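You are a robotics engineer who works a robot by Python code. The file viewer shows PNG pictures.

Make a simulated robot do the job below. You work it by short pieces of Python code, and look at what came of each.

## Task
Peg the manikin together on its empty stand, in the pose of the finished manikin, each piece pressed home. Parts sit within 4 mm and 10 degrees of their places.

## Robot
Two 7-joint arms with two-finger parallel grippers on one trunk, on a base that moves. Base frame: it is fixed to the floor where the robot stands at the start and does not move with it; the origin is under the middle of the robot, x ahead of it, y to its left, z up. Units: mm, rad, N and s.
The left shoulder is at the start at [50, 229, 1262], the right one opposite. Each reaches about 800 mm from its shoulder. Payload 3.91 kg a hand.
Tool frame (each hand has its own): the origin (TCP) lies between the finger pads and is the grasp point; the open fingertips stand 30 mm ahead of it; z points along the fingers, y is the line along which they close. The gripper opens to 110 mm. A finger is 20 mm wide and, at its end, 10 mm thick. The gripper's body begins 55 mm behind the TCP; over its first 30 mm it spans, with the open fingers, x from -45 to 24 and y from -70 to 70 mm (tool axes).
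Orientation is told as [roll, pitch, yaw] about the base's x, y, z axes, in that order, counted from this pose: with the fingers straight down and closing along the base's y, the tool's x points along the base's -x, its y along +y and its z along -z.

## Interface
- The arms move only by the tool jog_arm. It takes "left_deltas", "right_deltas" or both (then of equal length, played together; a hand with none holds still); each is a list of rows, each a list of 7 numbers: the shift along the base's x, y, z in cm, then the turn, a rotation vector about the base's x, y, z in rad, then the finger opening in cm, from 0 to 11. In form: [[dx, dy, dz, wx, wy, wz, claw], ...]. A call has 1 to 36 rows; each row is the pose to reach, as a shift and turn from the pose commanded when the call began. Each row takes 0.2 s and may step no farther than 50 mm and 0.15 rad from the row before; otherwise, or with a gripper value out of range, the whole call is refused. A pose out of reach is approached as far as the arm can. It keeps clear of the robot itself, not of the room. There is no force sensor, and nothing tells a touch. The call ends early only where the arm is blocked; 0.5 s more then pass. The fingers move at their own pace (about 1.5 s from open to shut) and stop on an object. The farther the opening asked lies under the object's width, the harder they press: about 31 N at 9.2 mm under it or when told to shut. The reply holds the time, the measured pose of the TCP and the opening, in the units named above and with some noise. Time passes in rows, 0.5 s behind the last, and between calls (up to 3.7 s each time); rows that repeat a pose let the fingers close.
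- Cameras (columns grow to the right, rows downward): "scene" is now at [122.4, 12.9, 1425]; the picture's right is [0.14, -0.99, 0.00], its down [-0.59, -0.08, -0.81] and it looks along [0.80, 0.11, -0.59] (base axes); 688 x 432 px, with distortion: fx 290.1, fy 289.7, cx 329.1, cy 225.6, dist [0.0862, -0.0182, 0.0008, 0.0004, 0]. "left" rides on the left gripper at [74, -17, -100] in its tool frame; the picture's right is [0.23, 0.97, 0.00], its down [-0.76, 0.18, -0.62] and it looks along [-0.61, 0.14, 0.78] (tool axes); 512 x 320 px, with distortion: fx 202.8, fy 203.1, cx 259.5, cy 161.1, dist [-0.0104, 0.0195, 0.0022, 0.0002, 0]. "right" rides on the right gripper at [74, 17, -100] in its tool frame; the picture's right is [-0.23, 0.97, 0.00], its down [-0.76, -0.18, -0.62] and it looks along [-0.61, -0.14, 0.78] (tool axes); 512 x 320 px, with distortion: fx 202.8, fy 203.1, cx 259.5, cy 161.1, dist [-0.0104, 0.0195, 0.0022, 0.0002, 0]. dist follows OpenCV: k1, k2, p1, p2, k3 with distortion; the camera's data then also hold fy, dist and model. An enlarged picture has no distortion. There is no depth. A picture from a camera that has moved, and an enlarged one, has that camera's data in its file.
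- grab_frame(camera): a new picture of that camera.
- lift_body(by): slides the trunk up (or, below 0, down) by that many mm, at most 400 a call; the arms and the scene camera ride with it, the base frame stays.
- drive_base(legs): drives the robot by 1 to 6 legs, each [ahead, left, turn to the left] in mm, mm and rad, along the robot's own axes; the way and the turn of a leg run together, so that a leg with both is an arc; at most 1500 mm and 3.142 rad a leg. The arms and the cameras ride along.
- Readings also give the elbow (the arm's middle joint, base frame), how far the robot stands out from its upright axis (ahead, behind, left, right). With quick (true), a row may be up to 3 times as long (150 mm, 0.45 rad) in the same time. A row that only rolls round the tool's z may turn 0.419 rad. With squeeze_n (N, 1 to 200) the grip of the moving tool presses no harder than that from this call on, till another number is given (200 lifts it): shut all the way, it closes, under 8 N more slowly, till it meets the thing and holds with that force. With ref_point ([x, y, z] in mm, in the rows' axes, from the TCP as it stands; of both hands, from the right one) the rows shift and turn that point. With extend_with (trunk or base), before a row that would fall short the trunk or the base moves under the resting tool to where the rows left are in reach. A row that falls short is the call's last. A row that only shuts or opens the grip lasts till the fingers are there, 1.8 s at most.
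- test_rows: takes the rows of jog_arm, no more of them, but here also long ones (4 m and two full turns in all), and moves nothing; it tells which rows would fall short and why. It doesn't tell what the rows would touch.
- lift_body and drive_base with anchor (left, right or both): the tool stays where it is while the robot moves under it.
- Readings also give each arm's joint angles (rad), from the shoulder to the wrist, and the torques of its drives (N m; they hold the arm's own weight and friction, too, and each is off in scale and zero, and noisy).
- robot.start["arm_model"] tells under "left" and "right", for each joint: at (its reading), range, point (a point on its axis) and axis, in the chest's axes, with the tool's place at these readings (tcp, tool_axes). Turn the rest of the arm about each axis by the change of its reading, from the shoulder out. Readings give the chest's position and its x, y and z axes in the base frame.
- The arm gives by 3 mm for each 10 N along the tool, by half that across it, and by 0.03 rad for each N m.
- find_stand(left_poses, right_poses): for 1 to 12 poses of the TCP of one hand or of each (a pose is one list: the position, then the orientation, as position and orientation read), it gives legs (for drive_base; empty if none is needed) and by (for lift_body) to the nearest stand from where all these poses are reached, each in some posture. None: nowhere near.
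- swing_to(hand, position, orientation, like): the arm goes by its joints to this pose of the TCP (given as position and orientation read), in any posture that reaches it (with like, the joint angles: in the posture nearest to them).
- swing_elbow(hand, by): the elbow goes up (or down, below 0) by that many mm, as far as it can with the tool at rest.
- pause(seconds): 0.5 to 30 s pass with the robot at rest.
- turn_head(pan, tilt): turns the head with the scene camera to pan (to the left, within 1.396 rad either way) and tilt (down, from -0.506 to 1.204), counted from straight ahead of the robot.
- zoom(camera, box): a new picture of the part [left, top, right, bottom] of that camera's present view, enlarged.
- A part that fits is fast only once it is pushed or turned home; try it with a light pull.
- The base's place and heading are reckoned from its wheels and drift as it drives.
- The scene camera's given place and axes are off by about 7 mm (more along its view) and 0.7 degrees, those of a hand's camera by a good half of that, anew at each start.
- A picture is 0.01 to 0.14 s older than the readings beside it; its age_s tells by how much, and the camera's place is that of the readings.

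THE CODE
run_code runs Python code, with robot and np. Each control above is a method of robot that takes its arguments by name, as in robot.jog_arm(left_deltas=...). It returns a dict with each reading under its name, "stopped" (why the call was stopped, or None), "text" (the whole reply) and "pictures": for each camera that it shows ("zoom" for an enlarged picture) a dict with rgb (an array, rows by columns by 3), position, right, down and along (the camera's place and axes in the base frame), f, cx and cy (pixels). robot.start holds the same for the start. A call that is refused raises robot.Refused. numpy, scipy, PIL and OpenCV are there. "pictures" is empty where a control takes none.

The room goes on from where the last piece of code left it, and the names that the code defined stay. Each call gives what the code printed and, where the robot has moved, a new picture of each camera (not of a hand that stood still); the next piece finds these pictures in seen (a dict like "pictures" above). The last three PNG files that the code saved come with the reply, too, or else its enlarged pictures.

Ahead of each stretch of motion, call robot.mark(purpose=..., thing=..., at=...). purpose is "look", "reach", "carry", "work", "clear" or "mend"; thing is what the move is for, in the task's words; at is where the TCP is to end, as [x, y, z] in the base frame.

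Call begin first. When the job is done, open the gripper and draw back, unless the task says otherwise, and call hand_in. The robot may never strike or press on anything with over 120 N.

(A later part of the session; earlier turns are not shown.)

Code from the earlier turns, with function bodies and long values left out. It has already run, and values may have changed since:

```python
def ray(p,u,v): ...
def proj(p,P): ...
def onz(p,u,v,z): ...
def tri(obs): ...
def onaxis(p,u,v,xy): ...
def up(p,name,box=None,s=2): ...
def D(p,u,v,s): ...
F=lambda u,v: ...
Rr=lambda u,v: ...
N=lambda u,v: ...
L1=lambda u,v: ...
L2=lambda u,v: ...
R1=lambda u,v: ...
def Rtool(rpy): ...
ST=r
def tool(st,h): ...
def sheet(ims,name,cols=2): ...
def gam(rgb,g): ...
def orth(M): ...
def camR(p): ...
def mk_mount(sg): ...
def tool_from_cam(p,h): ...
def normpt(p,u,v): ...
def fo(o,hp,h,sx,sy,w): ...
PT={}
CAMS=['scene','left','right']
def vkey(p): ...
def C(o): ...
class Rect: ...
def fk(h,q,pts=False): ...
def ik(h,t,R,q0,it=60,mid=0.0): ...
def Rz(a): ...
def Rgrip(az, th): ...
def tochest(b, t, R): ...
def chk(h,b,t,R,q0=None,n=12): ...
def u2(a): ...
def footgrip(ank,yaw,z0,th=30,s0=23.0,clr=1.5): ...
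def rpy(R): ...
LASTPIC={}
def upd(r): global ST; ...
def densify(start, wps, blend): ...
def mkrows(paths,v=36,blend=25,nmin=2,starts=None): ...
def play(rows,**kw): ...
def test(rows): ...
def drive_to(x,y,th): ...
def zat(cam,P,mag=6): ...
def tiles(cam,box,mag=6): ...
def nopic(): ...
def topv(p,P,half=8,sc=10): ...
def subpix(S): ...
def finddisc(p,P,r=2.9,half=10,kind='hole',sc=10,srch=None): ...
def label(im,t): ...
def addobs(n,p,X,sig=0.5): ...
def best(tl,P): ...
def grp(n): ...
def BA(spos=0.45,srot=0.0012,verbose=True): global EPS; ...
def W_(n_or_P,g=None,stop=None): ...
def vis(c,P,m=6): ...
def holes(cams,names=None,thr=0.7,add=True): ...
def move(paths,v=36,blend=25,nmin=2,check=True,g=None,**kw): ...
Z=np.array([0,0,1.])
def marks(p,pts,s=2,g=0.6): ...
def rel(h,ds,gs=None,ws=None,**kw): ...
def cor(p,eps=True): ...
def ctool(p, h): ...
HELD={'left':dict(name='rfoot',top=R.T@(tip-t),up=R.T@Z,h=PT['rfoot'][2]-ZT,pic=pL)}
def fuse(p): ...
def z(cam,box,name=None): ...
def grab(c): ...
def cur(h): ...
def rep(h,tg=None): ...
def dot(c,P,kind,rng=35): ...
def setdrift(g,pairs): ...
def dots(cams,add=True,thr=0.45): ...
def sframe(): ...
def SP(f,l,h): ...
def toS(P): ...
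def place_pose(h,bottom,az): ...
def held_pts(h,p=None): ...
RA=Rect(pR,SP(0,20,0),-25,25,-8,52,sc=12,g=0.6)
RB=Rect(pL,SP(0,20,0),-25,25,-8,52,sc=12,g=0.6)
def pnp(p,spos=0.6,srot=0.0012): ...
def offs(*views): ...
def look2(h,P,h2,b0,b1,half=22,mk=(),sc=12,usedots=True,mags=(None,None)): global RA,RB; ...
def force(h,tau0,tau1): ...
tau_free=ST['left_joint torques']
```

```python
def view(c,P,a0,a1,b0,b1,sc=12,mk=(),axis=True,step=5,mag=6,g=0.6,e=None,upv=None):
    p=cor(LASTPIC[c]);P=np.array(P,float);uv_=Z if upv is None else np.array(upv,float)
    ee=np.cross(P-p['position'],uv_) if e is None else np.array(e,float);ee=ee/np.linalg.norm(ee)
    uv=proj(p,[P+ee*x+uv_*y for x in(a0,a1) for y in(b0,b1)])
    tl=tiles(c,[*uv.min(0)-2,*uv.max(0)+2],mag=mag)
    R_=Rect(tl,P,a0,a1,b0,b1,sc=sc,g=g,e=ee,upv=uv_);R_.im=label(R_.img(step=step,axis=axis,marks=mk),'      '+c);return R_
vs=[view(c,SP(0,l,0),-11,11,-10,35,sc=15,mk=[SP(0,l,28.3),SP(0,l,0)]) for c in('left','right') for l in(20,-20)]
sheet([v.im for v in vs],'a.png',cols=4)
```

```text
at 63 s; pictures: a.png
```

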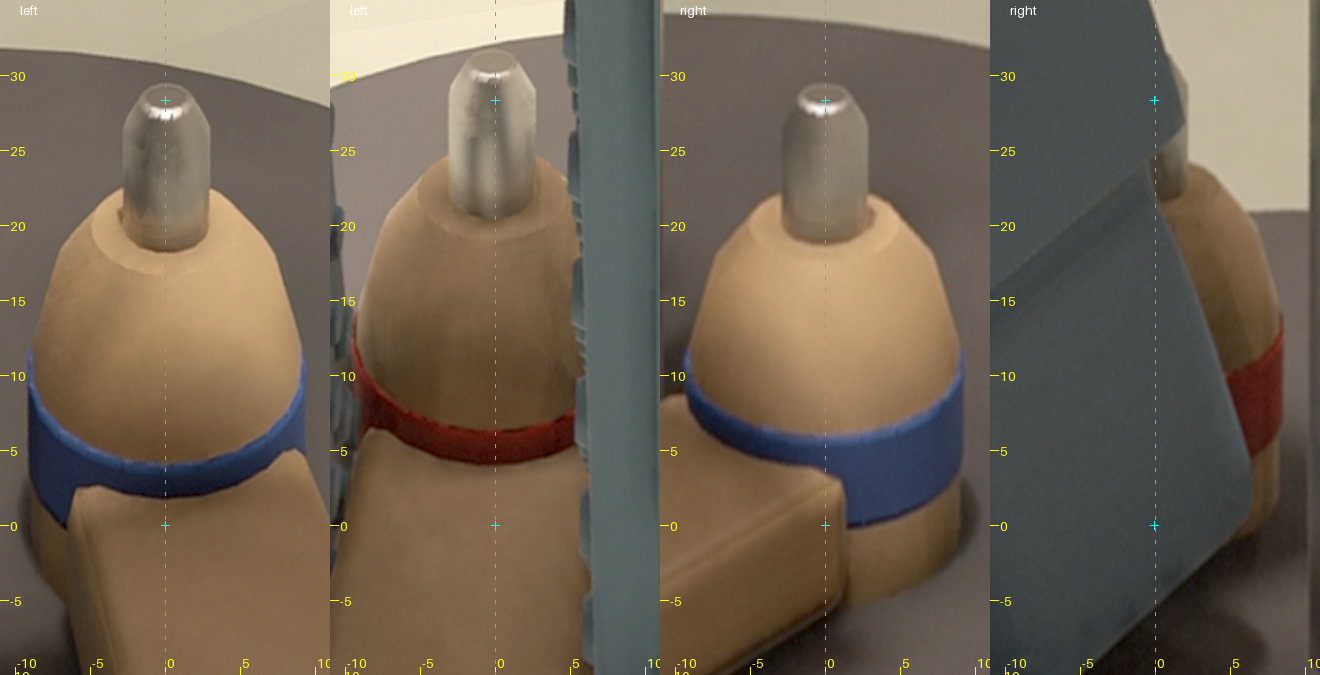

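```python
robot.mark(purpose='work',thing='red foot lifted clear and pressed home again',at=(cur('left')[0]-2.3*Z).tolist())
r=rel('left',[k*Z for k in (5,14,21,22,18,11,6,2,-2,-6,-9,-10.3,-10.3,-10.3)]);rep('left')
print('F on hand',force('left',tau_free,ST['left_joint torques']),ST['left_joint torques'])
def st2(cams,P,a0=-11,a1=11,b0=-10,b1=35,sc=12,mk=()):
    for c in cams: grab(c)
    return [view(c,P,a0,a1,b0,b1,sc=sc,mk=mk).im for c in cams]
ims=st2(['right'],SP(0,-20,0),-5,45,-15,35)
r=rel('left',[4*Z,7.5*Z,9.0*Z,9.0*Z]);rep('left')
print('F on hand',force('left',tau_free,ST['left_joint torques']),ST['left_joint torques'])
ims+=st2(['right'],SP(0,-20,0),-5,45,-15,35)
sheet(ims,'a.png')
```

```text
left t [837.73  78.18 843.3 ] rpy [ -0.19 -20.63 -17.46] w 14.8 q [ 1.08  0.03 -1.29  1.31  0.74 -1.46  0.96] | read-cam [-2.66 -0.17 -0.  ]
F on hand [-2.14  0.45 12.4 ] [8.99, -0.52, 2.79, -0.58, 0.51, 0.1, -0.12]
left t [837.81  78.92 845.77] rpy [ -0.22 -20.25 -17.5 ] w 14.8 q [ 1.09  0.03 -1.28  1.31  0.74 -1.47  0.96] | read-cam [-0.43 -1.25  0.06]
F on hand [-0.59  0.54 -0.67] [14.74, -3.2, 6.19, 1.76, -0.11, 0.02, -0.11]
at 66 s; pictures: scene, a.png
```

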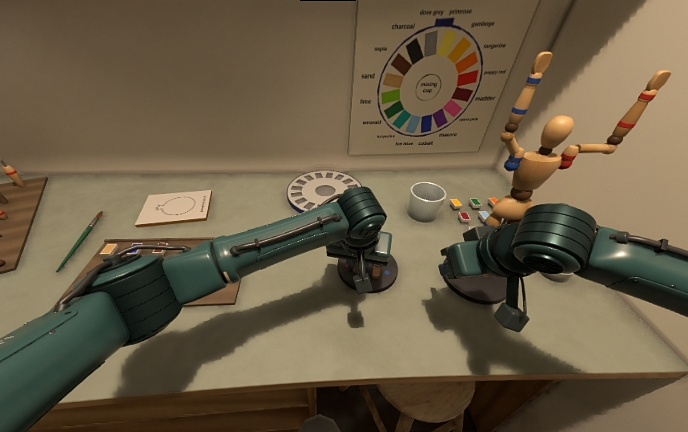

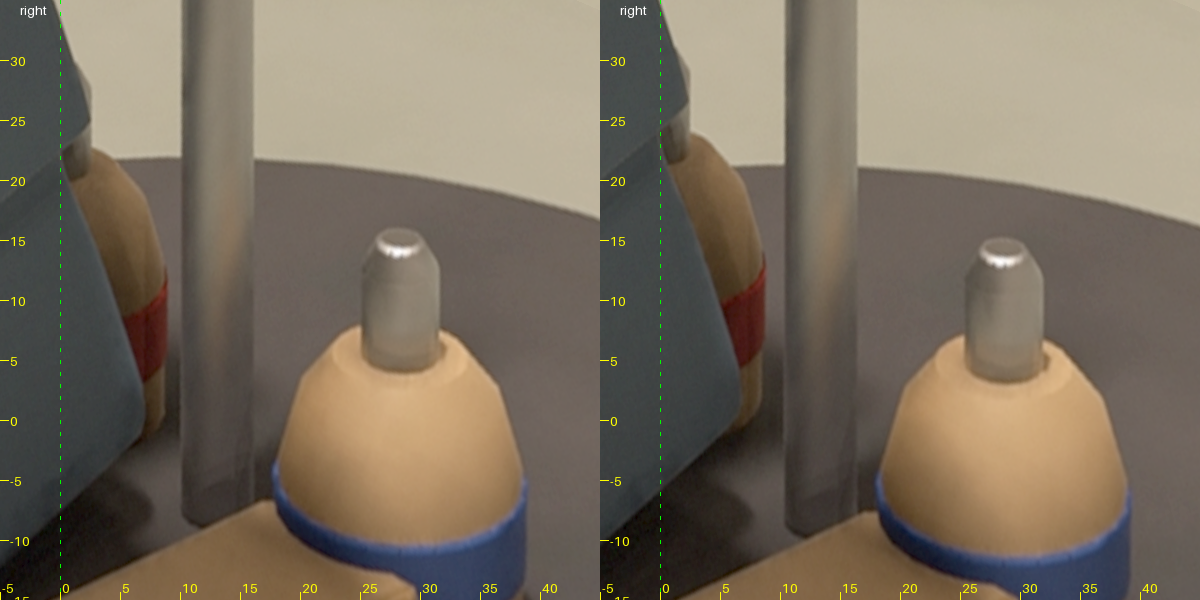

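```python
for c in CAMS: grab(c)
dots(['right']);pnp(LASTPIC['right'])
PT['m_blue']=np.array([849.,-118.5,811.1]);PT['m_red']=np.array([848.3,-202.5,811.1])
MD={}
for n,k in (('m_blue','blue'),('m_red','red')):
    p=zat('right',W_(n));X,s,im=finddisc(p,W_(n),r=5.05,half=14,kind=k);print(n,X-W_(n),s);MD[n]=X
o=MD['m_blue']+Rz(np.radians(-2.1))@[-12,-22,-0.1]
vs=[view('right',o,-25,14,-12,38,sc=14,mk=[o,o+11*Z,MD['m_blue']]),view('right',SP(0,20,0),-14,25,-12,38,sc=14,mk=[SP(0,20,0),SP(0,20,11),W_('s0_blue')])]
sheet([v.im for v in vs],'a.png')
for v in vs: print(v.P0-v.o)
```

```text
right s0_red [-1.14  0.58] 0.18 skip
right s0_blue [0.45 0.2 ] 1.05 
m_blue [ 0.63 -0.37  0.  ] 1.0380613
m_red [ 0.79 -0.63  0.  ] 0.73845947
[ 175.23  -73.84 -138.12]
[ 208.85  107.34 -138.12]
at 66 s; pictures: a.png
```

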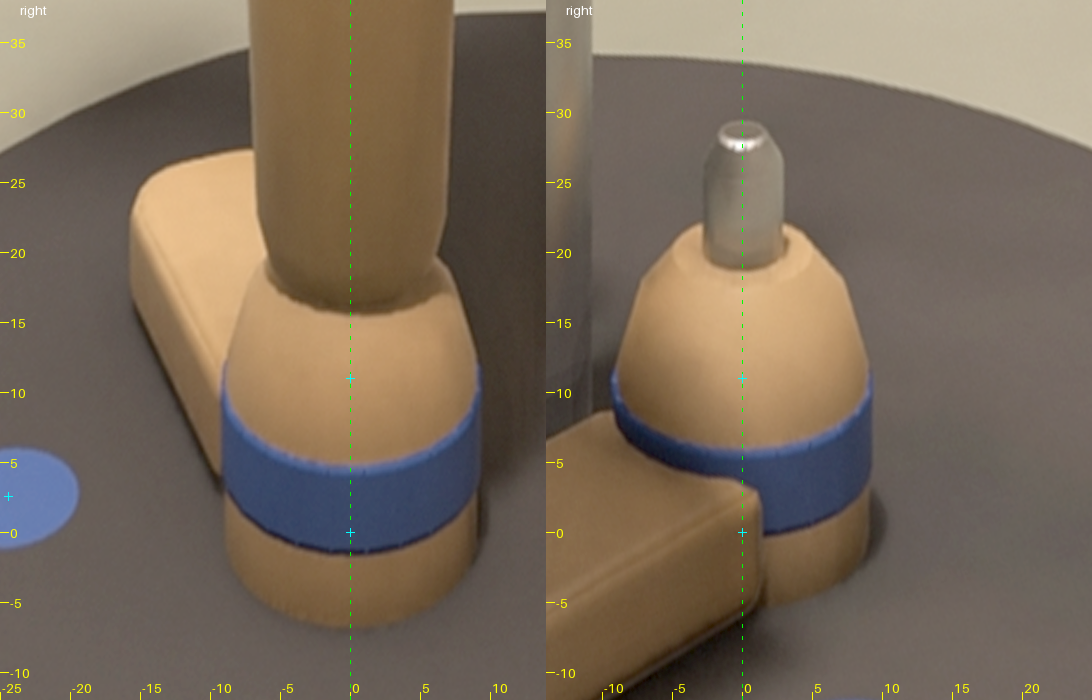

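```python
def snap(c,P,a0,a1,b0,b1,sc=12,mk=(),t=''):
    grab(c)
    if c!='scene':
        import io,contextlib
        with contextlib.redirect_stdout(io.StringIO()): dots([c])
        pnp(LASTPIC[c])
    return label(view(c,P,a0,a1,b0,b1,sc=sc,mk=mk).im,'                 '+t)
robot.mark(purpose='work',thing='red foot lifted clear and pressed home again',at=(cur('left')[0]-1.7*Z).tolist())
r=rel('left',[k*Z for k in (5,11,13,11,7,4,1.5,0,-1,-2,-2.7)])
print('F',force('left',tau_free,ST['left_joint torques']),ST['left_joint torques'])
ims=[snap('right',SP(0,-20,0),-5,35,-12,32,sc=11,t='-1')]
r=rel('left',[-1*Z,-2*Z,-2*Z])
print('F',force('left',tau_free,ST['left_joint torques']),ST['left_joint torques'])
ims+=[snap('right',SP(0,-20,0),-5,35,-12,32,sc=11,t='-3')]
sheet(ims,'a.png',cols=3)
```

```text
F [1.77 1.73 4.36] [11.77, -3.77, 4.36, 1.75, 0.63, 0.06, -0.16]
F [ 0.99 -0.84  7.48] [10.15, -1.31, 3.75, 1.02, 0.4, 0.08, -0.14]
at 70 s; pictures: scene, a.png
```

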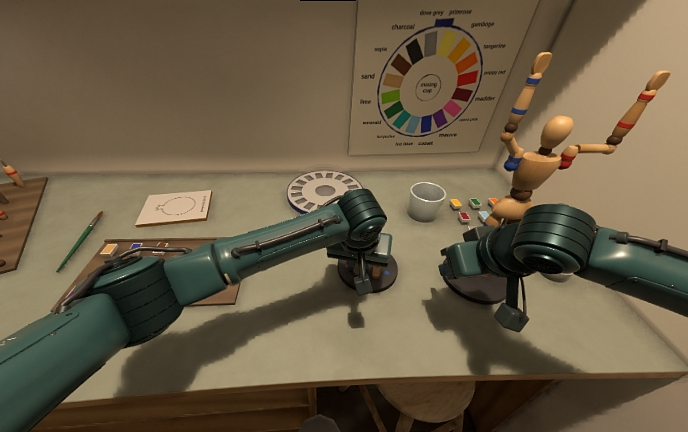

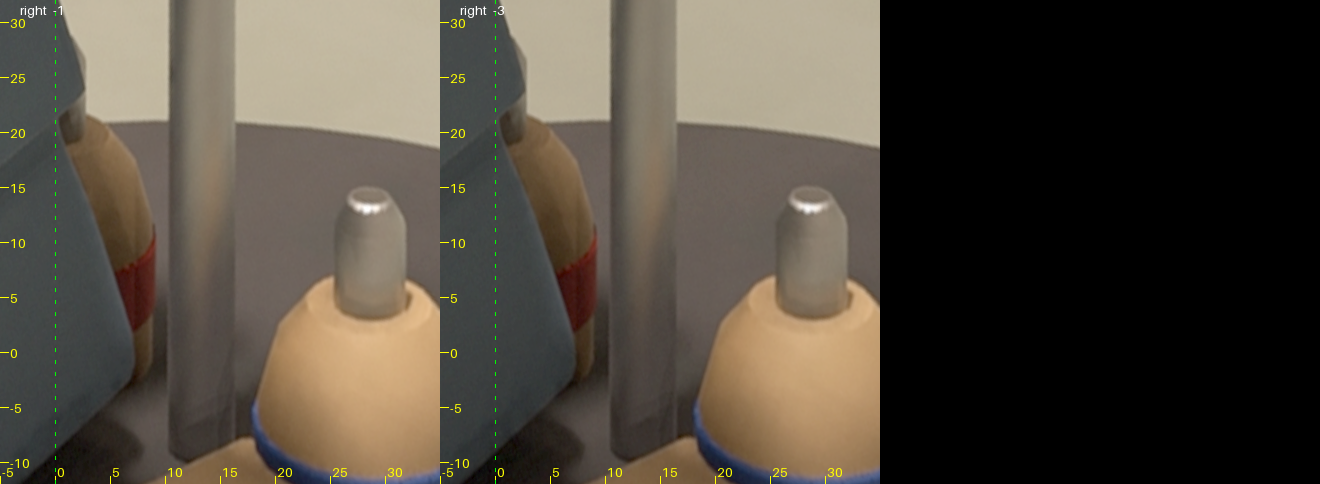

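```python
robot.mark(purpose='work',thing='light pull on the red foot',at=(cur('left')[0]+2*Z).tolist())
r=rel('left',[2*Z,4.5*Z,6.3*Z,6.3*Z])
print('F',force('left',tau_free,ST['left_joint torques']),ST['left_joint torques'])
ims=ims[:2]+[snap('right',SP(0,-20,0),-5,35,-12,32,sc=11,t='pull')]
sheet(ims,'a.png',cols=3)
```

```text
F [ 1.91 -2.73 -2.5 ] [14.61, -2.07, 6.28, 2.42, 0.1, -0.04, -0.19]
at 71 s; pictures: scene, a.png
```

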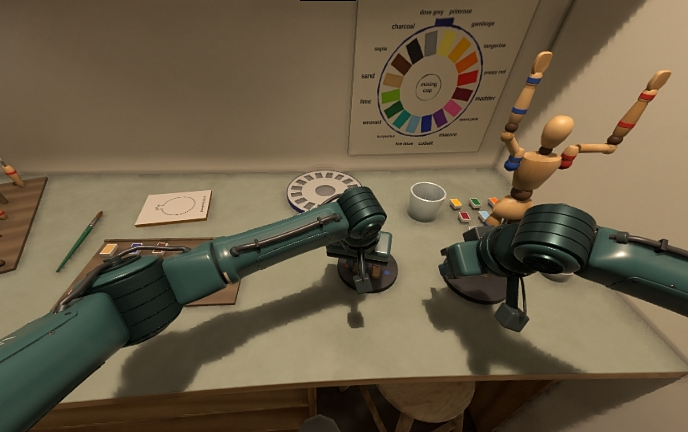

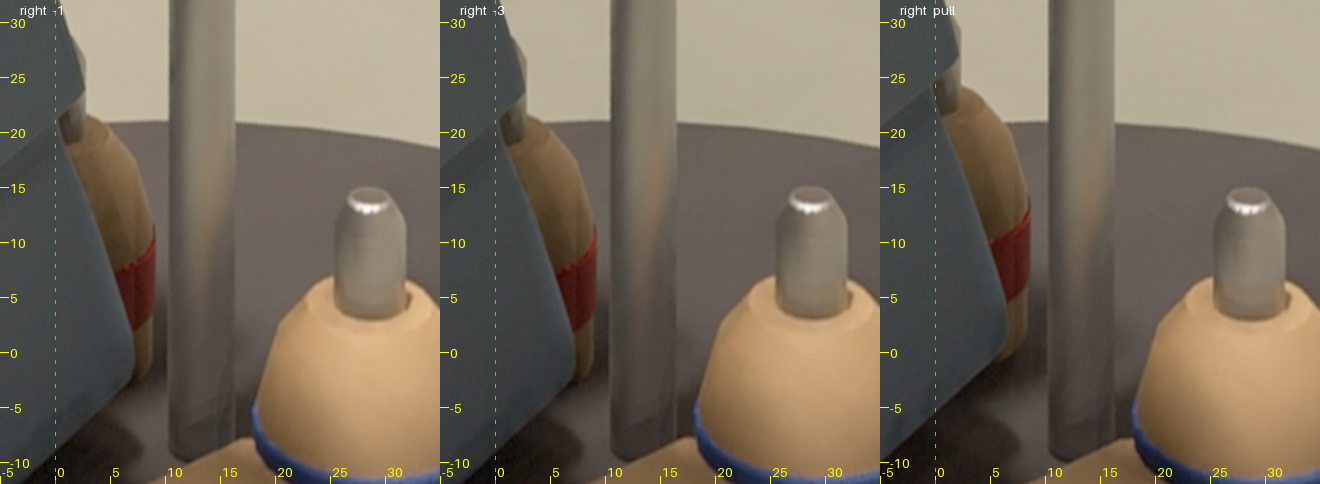

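```python
robot.mark(purpose='work',thing='red foot lifted clear and pressed home again',at=(cur('left')[0]-2.6*Z).tolist())
r=rel('left',[k*Z for k in (6,20,38,50,53,50,38,24,13,8.5,8.5)]);rep('left')
tau_free=ST['left_joint torques'];print(tau_free)
look2('left',SP(0,-20,0),'right',-8,46,half=25,mk=[SP(0,0,0),SP(0,0,30),SP(0,20,28.3),SP(0,-20,8.7)])
```

```text
left t [836.6   77.47 855.12] rpy [ -0.18 -20.25 -17.46] w 14.8 q [ 1.1   0.03 -1.28  1.32  0.75 -1.5   0.96] | read-cam [ 0.6  -0.53  1.56]
[14.23, -3.12, 6.05, 2.23, -0.16, 0.18, -0.12]
left s0_red [0.9  0.43] 0.92 
left s0_blue [0.87 0.03] 1.29 
right s0_red [ 1.54 -1.63] 0.13 skip
right s0_blue [0.52 0.03] 1.07 
held top/bottom rel. target [-1.63 -1.07 40.24] [-1.64 -1.23 11.94]
at 73 s; pictures: scene, left, a.png
```

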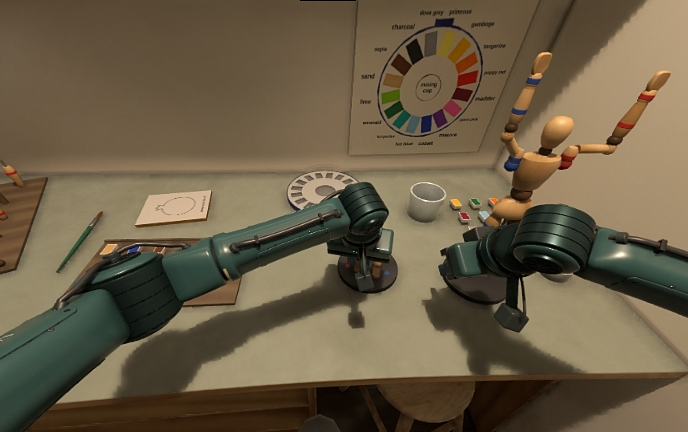

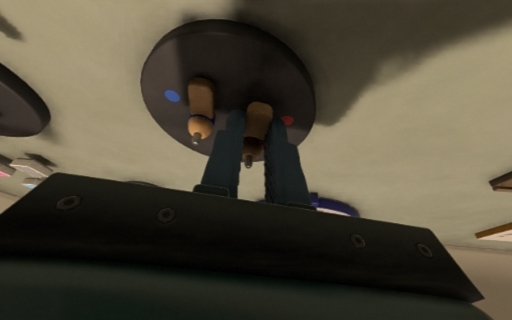

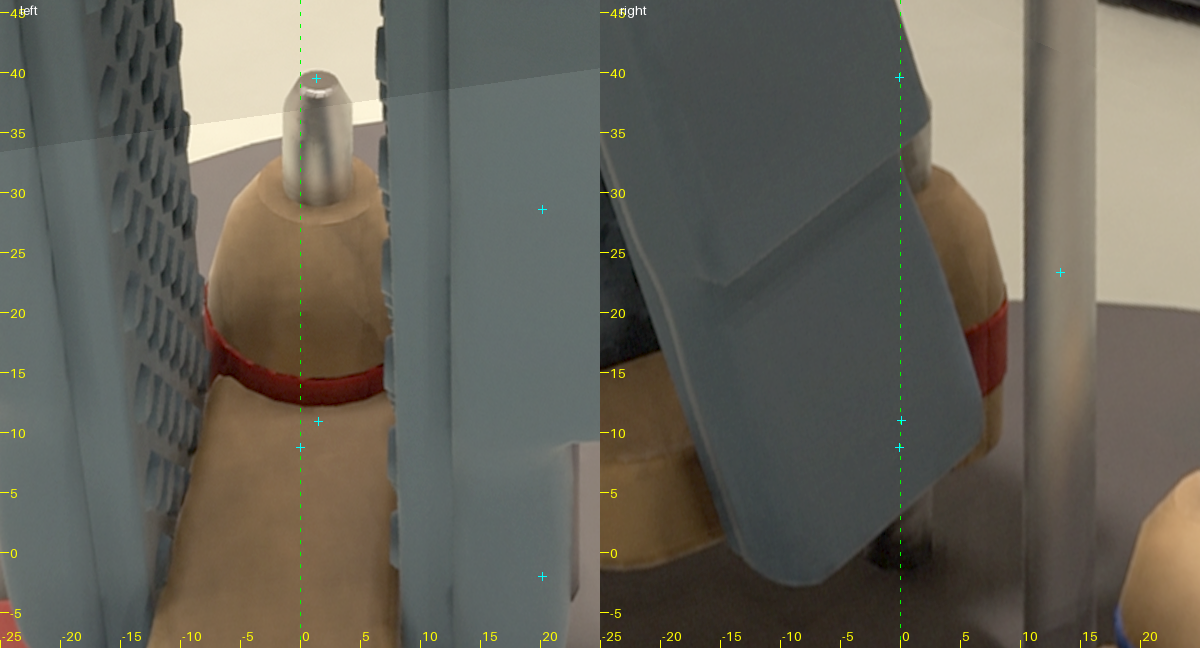

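```python
off=offs((RA,1.3),(RB,-0.25));print(off)
r=rel('left',[-off-k*Z for k in (0.5,1.5,4,7,9,10.2)])
ims=[]
def lg(t):
    print(t,'F',force('left',tau_free,ST['left_joint torques']),ST['left_joint torques']);ims.append(snap('right',SP(0,-20,0),-5,35,-12,32,sc=11,t=t))
lg('+1.5')
r=rel('left',[-1*Z,-2*Z]);lg('-0.5')
r=rel('left',[-1.5*Z,-3*Z,-3*Z]);lg('-3.5')
sheet(ims,'a.png',cols=3)
```

```text
[-1.9  -0.95  0.  ]
+1.5 F [-3.4  -2.69  2.43] [13.99, -0.24, 5.9, 0.42, -0.46, -0.09, -0.17]
-0.5 F [-5.2  -1.37  4.05] [13.76, -0.27, 5.83, -0.05, -0.76, 0.01, -0.15]
-3.5 F [-6.22 -2.23  8.25] [12.29, 1.12, 4.51, -1.29, -0.47, -0.16, 0.01]
at 76 s; pictures: scene, left, a.png
```

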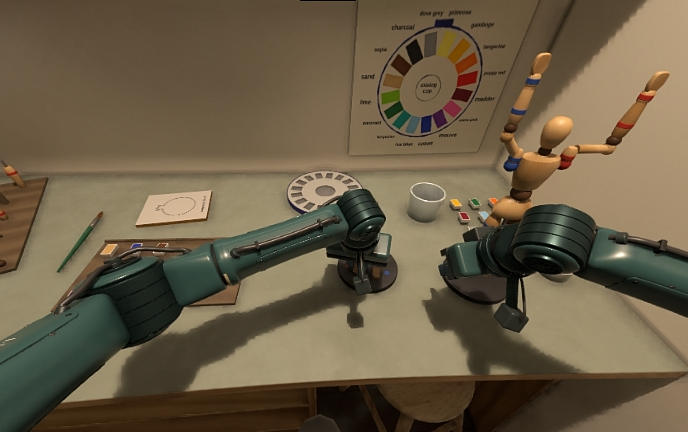

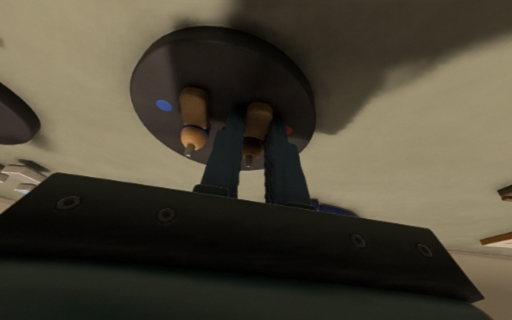

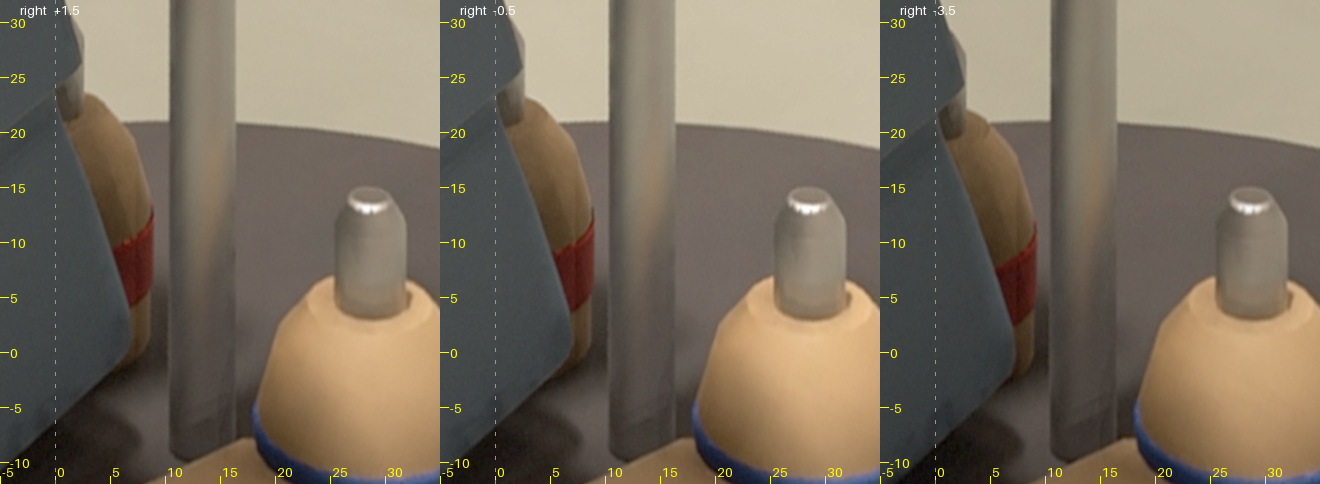

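```python
ims=[]
r=rel('left',[-1.5*Z,-3*Z,-3*Z,-3*Z]);lg('-6.5')
robot.mark(purpose='work',thing='light pull on the red foot',at=(cur('left')[0]+2*Z).tolist())
r=rel('left',[3*Z,6*Z,8*Z,8*Z]);lg('+1.5')
sheet(ims,'a.png',cols=2)
```

```text
-6.5 F [-6.4   0.15 14.26] [9.61, 0.75, 2.88, -1.86, -0.13, 0.04, -0.08]
+1.5 F [-3.08 -4.28  0.35] [14.72, 0.44, 6.44, 0.8, -0.63, -0.01, -0.16]
at 78 s; pictures: scene, a.png
```

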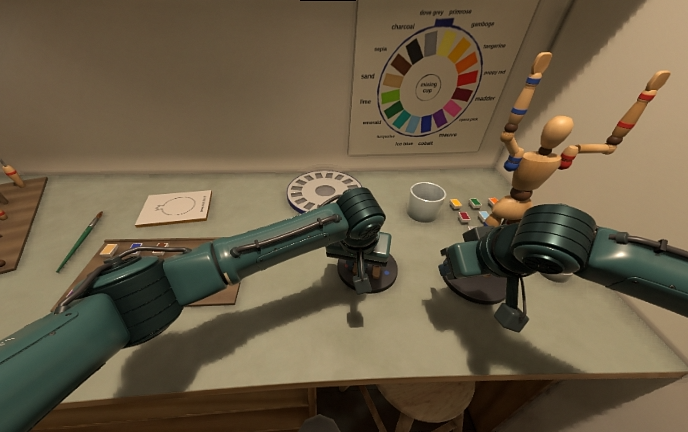

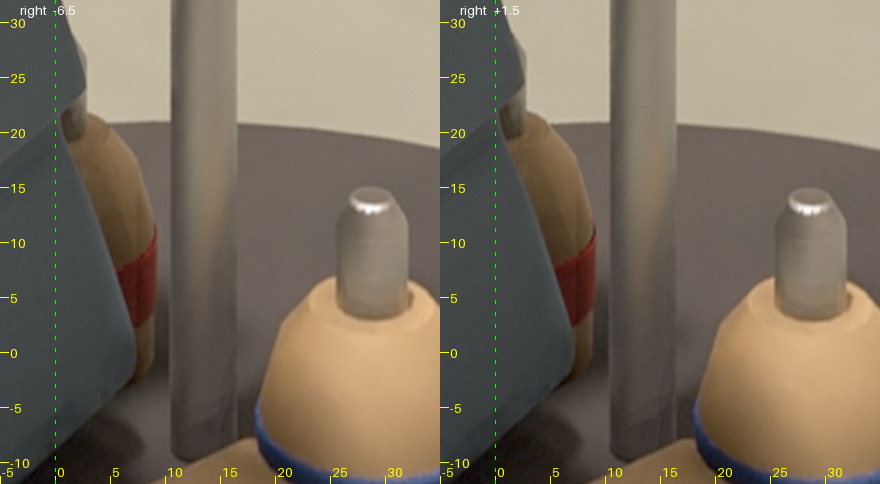

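```python
d=np.array([-1.6,-1.1,0.8])
r=rel('left',[d*.5,d,d]);lg('+2.3 centred')
sheet(ims,'a.png',cols=3)
```

```text
+2.3 centred F [-1.51 -1.    0.1 ] [14.76, -2.26, 6.03, 1.46, -0.38, -0.1, -0.04]
at 79 s; pictures: scene, a.png
```

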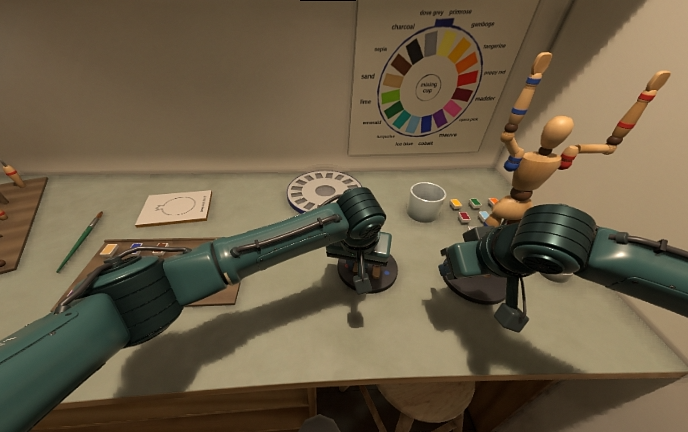

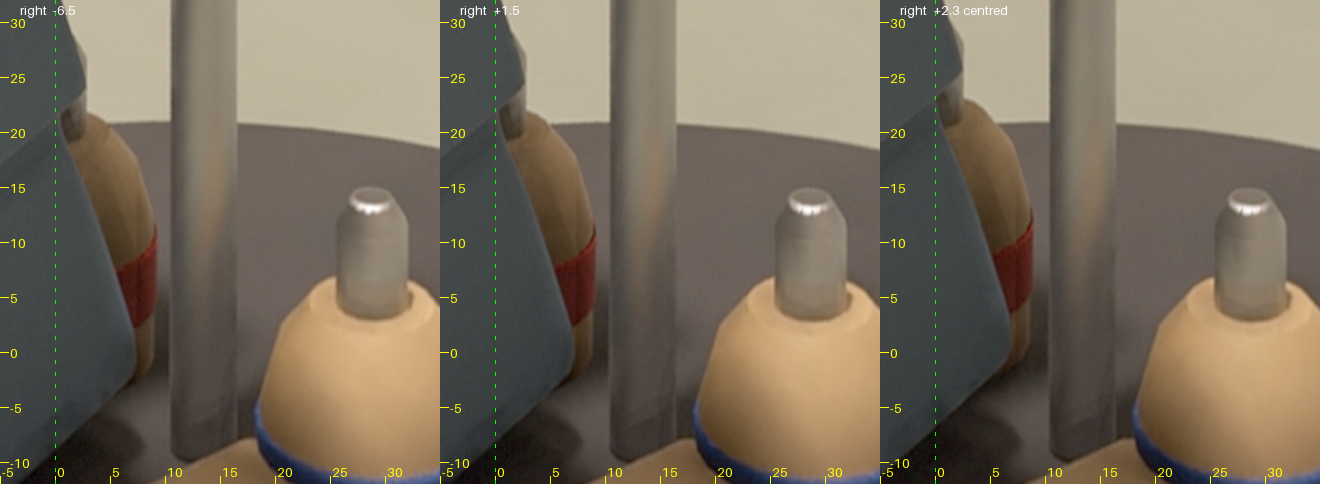

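```python
robot.mark(purpose='mend',thing='red foot gripped higher and pressed home',at=(cur('left')[0]).tolist())
r=rel('left',[-2.3*Z,-2.3*Z,-2.3*Z,0.9*Z,0.9*Z,0.9*Z],gs=[0,0,20,20,20,0]);rep('left')
tau_free=ST['left_joint torques'];ims=[];lg('regripped')
robot.mark(purpose='work',thing='red foot pressed home',at=(cur('left')[0]).tolist())
r=rel('left',[-2*Z,-4*Z,-6*Z,-6*Z]);lg('-6')
r=rel('left',[3*Z,6*Z,8.3*Z,8.3*Z]);lg('+2.3')
sheet(ims,'a.png',cols=3)
```

```text
left t [837.3   77.38 844.65] rpy [ -0.14 -20.57 -17.49] w 14.9 q [ 1.08  0.03 -1.28  1.31  0.73 -1.48  0.96] | read-cam [-0.81  0.83  1.3 ]
regripped F [0. 0. 0.] [14.38, -2.43, 6.19, 2.69, 0.02, 0.25, -0.18]
-6 F [-3.01  4.58 11.11] [10.35, -2.81, 3.68, 0.46, 0.35, 0.18, -0.16]
+2.3 F [-0.64 -0.21  0.34] [14.33, -2.1, 6.33, 2.39, -0.07, 0.18, -0.13]
at 82 s; pictures: scene, left, a.png
```

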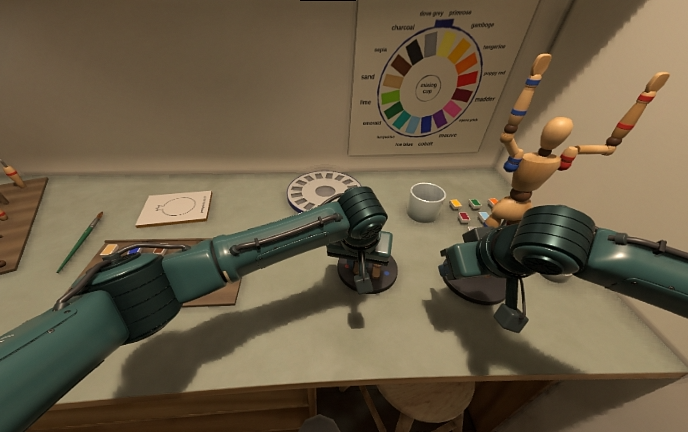

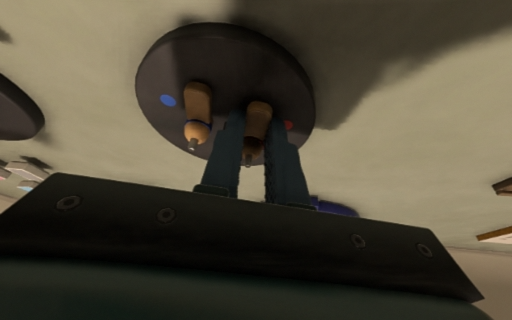

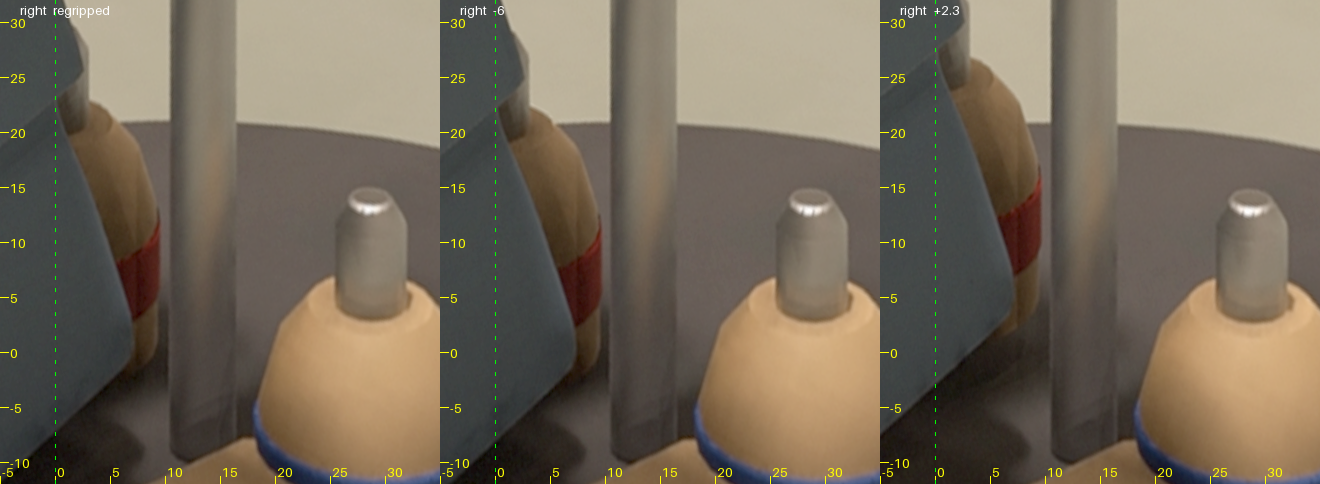

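```python
def corner_pose(C_,az,th):
    R=Rgrip(az,th);return np.array(C_)-R@[10,0,30],R
def corner(h,p=None):
    t,R=ctool(p or LASTPIC[h],h);return t+R@[10,0,30]
o,a=sframe()
g=corner_pose(SP(21,-20.3,25),a+180,33)
robot.mark(purpose='mend',thing='red foot, to press it by its top peg',at=corner_pose(SP(1,-20,22),a+180,33)[0].tolist())
r=rel('left',[-2.5*Z,-3.8*Z,-3.8*Z,-3.8*Z],gs=[0,0,0,21]);HELD.pop('left')
t,R=cur('left')
r=move({'left':[(t+14*Z,R,21),(g[0],g[1],10.5)]},v=22,blend=8)
look2('left',SP(0,-20,0),'right',-8,46,half=25,mk=[SP(0,0,0),SP(0,0,30),SP(0,20,28.6),SP(0,-20,28.6)])
print('corner in stand frame',toS(corner('left')))
```

```text
left t [833.8   80.06 865.28] rpy [  0.01 -32.56 -17.55] w 10.5 q [ 1.07  0.1  -1.34  1.51  0.55 -1.43  1.1 ] | read-cam [-0.4  -0.33  0.64] | err [ 0.37  0.54 -1.32] [ 0.14  0.42 -0.04] deg
left s0_red [0.98 0.26] 1.35 
left s0_blue [ 0.95 -0.23] 1.29 
right s0_red [0.74 0.15] 0.56 
right s0_blue [ 0.57 -0.19] 1.07 
corner in stand frame [ 21.25 -20.57  23.1 ]
at 85 s; pictures: scene, left, a.png
```

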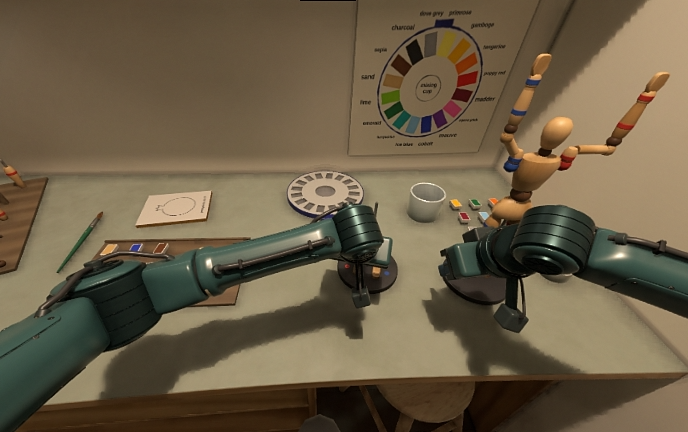

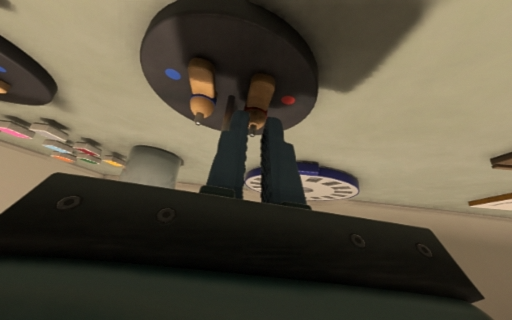

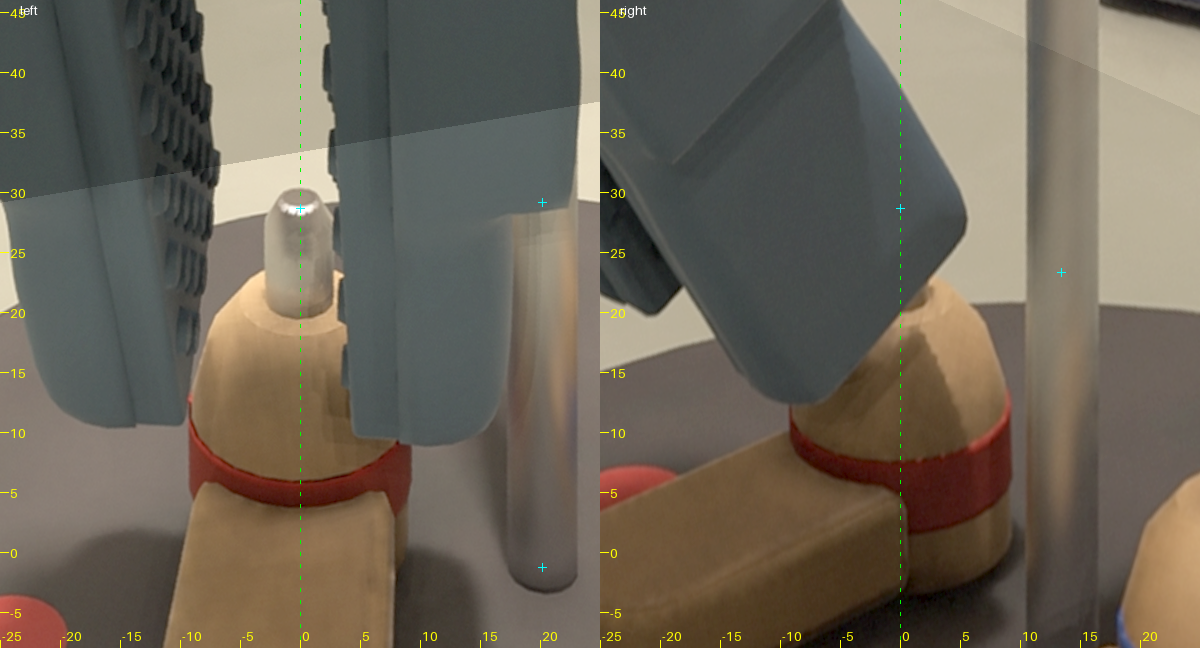

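```python
d=SP(1.2,-20.15,23.3)-corner('left')
r=rel('left',[d*.25,d*.6,d*.9,d,d,d],gs=[10.5]*5+[0]);rep('left')
tau_free=ST['left_joint torques'];ims=[];lg('gripped')
look2('left',SP(0,-20,0),'right',-8,46,half=25,mk=[SP(0,0,0),SP(0,0,30),SP(0,20,28.6),SP(0,-20,28.6)])
print('corner in stand frame',toS(corner('left')))
```

```text
left t [852.64  73.61 865.35] rpy [ -0.08 -32.73 -17.5 ] w 4.1 q [ 1.08  0.07 -1.32  1.42  0.56 -1.39  1.05] | read-cam [-0.68 -1.03 -1.31]
gripped F [0. 0. 0.] [12.94, -2.54, 5.94, 1.52, -0.37, 0.07, -0.08]
left s0_red [ 1.56 -0.68] 1.38 
left s0_blue [ 1.5  -0.77] 1.33 
right s0_red [ 0.19 -0.18] 0.25 skip
right s0_blue [ 0.01 -0.08] 1.06 
corner in stand frame [  2.57 -20.63  23.57]
at 87 s; pictures: scene, left, a.png
```

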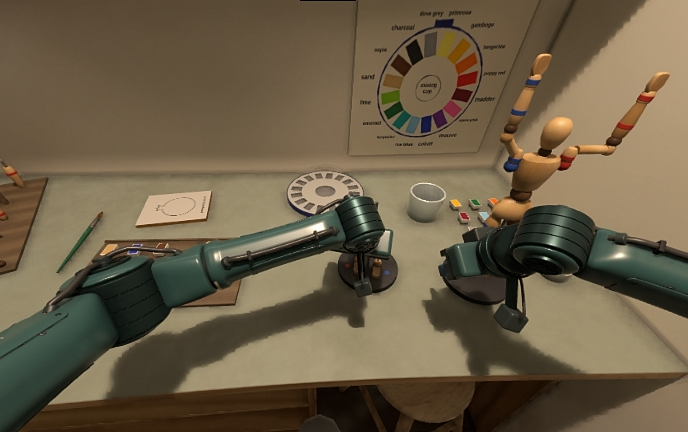

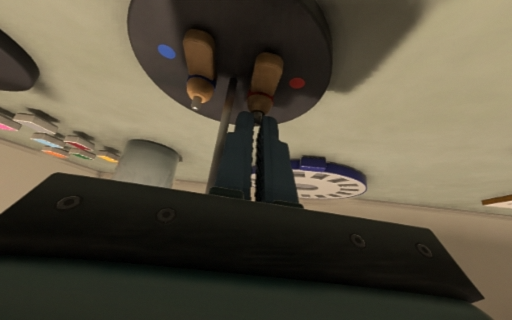

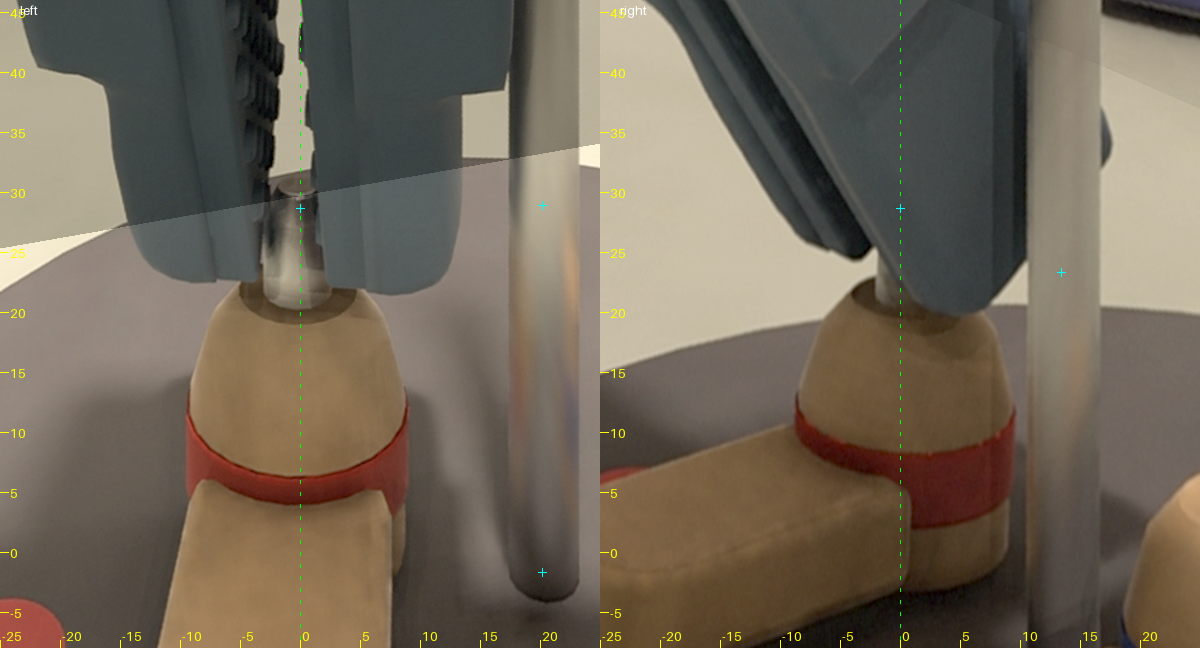

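```python
robot.mark(purpose='work',thing='red foot pressed home',at=(cur('left')[0]-2*Z).tolist())
bk=0.8*u2(a);ims=[]
r=rel('left',[bk-2*Z,bk-4.5*Z,bk-7*Z,bk-8*Z,bk-8*Z]);lg('-8');print(toS(corner('left')))
sheet(ims,'a.png',cols=3)
```

```text
-8 F [-3.38 -0.11 11.6 ] [8.41, 0.46, 2.76, -1.3, 0.42, -0.01, -0.08]
[  2.57 -20.63  23.57]
at 88 s; pictures: scene, a.png
```

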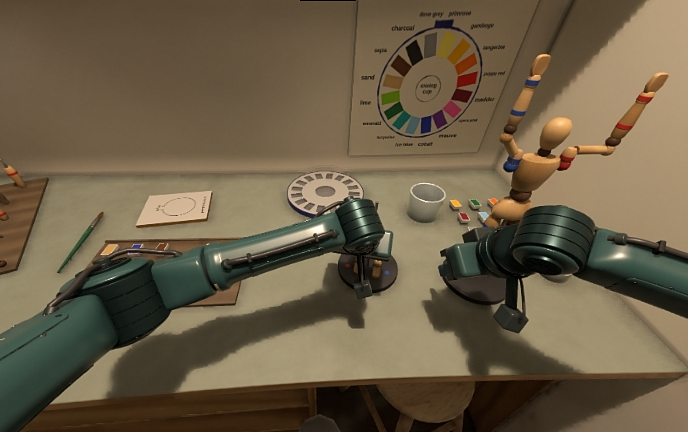

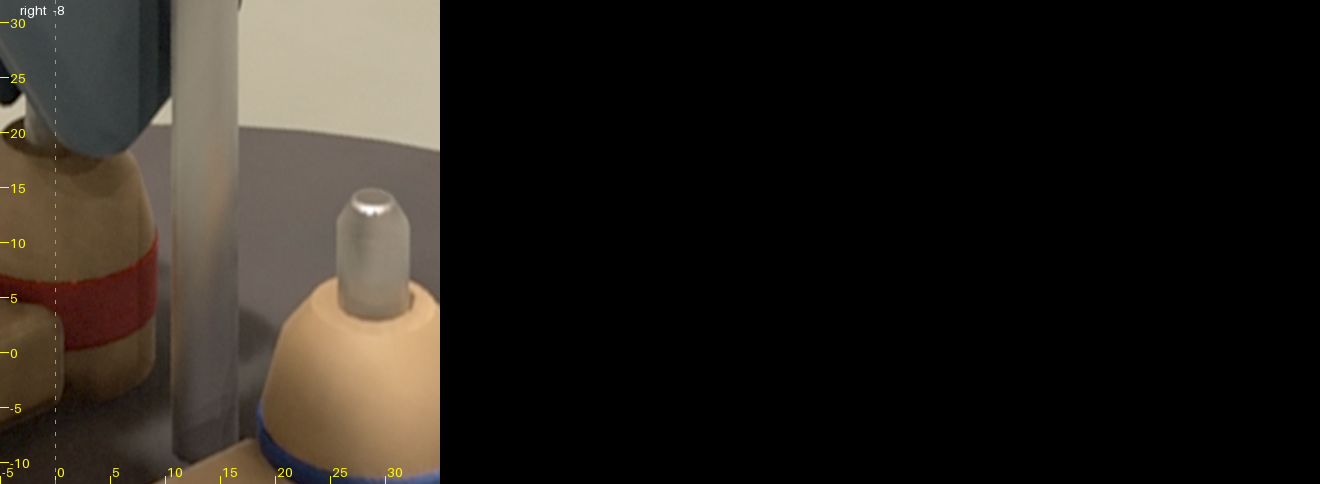

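```python
robot.mark(purpose='work',thing='light pull on the red foot',at=(cur('left')[0]+2*Z).tolist())
r=rel('left',[3*Z,6*Z,8.6*Z,8.6*Z]);lg('pull');grab('left');print(toS(corner('left')))
sheet(ims,'a.png',cols=2)
```

```text
pull F [-2.21  0.   -6.93] [17.14, -2.96, 8.22, 2.01, -0.95, 0.31, -0.24]
[  2.17 -20.41  23.2 ]
at 89 s; pictures: scene, a.png
```

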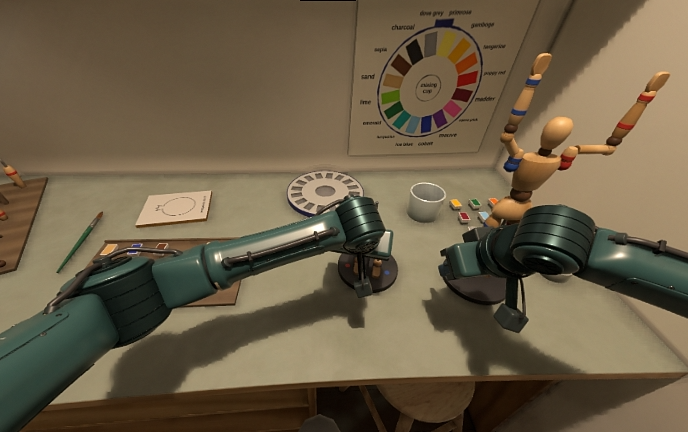

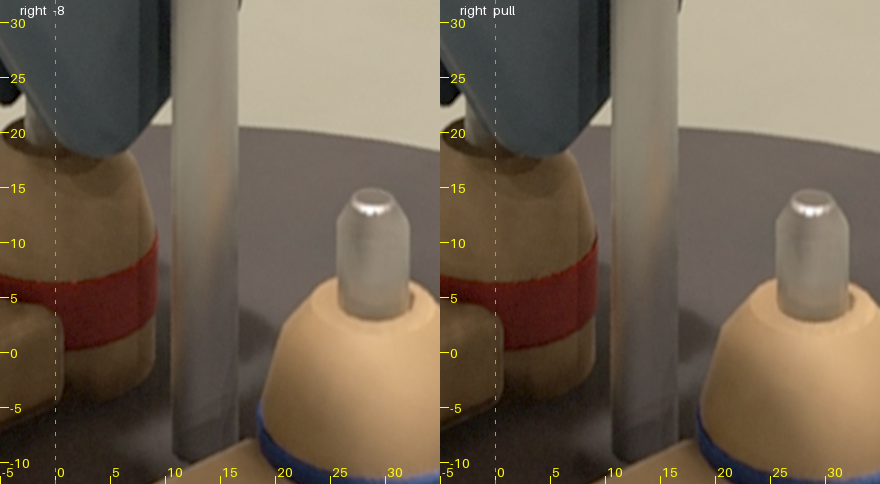

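```python
robot.mark(purpose='clear',thing='red foot',at=[780,150,930])
r=rel('left',[-3*Z,-3*Z],gs=[0,10.5])
t,R=cur('left')
r=move({'left':[(t+15*Z+25*u2(a),R),([785,150,935],Rgrip(-25,40))]},v=32,blend=15)
for c in CAMS: grab(c)
dots(CAMS)
for c in CAMS: pnp(LASTPIC[c])
vs=[view(c,SP(0,l,0),-11,11,-10,35,sc=15,mk=[SP(0,l,28.6),SP(0,l,0)]) for c in('left','right') for l in(20,-20)]
sheet([v.im for v in vs],'a.png',cols=4)
v=view('scene',SP(0,0,9),-45,45,-45,25,sc=9,e=u2(a+90),upv=u2(a+180),mk=[SP(34,20,9),SP(34,-20,9)]);v.im.save('b.png')
```

```text
left t [782.75 147.03 934.94] rpy [  0.25 -39.75 -25.29] w 9.9 q [ 1.09  0.39 -1.29  2.02  0.57 -1.52  1.09] | read-cam [-0.7  -1.25  0.11] | err [-2.25 -2.97 -0.06] [ 0.28  0.15 -0.13] deg
scene s0_red [-2.35 -4.25] 0.04 skip
scene s0_blue [ 1.37 -0.48] 0.84 
left s0_red [ 2.88 -1.52] 1.15 
left s0_blue [ 2.88 -2.21] 1.08 
right s0_red [1.71 0.53] 0.65 
right s0_blue [ 1.42 -0.14] 1.05
at 91 s; pictures: scene, left, a.png, b.png
```

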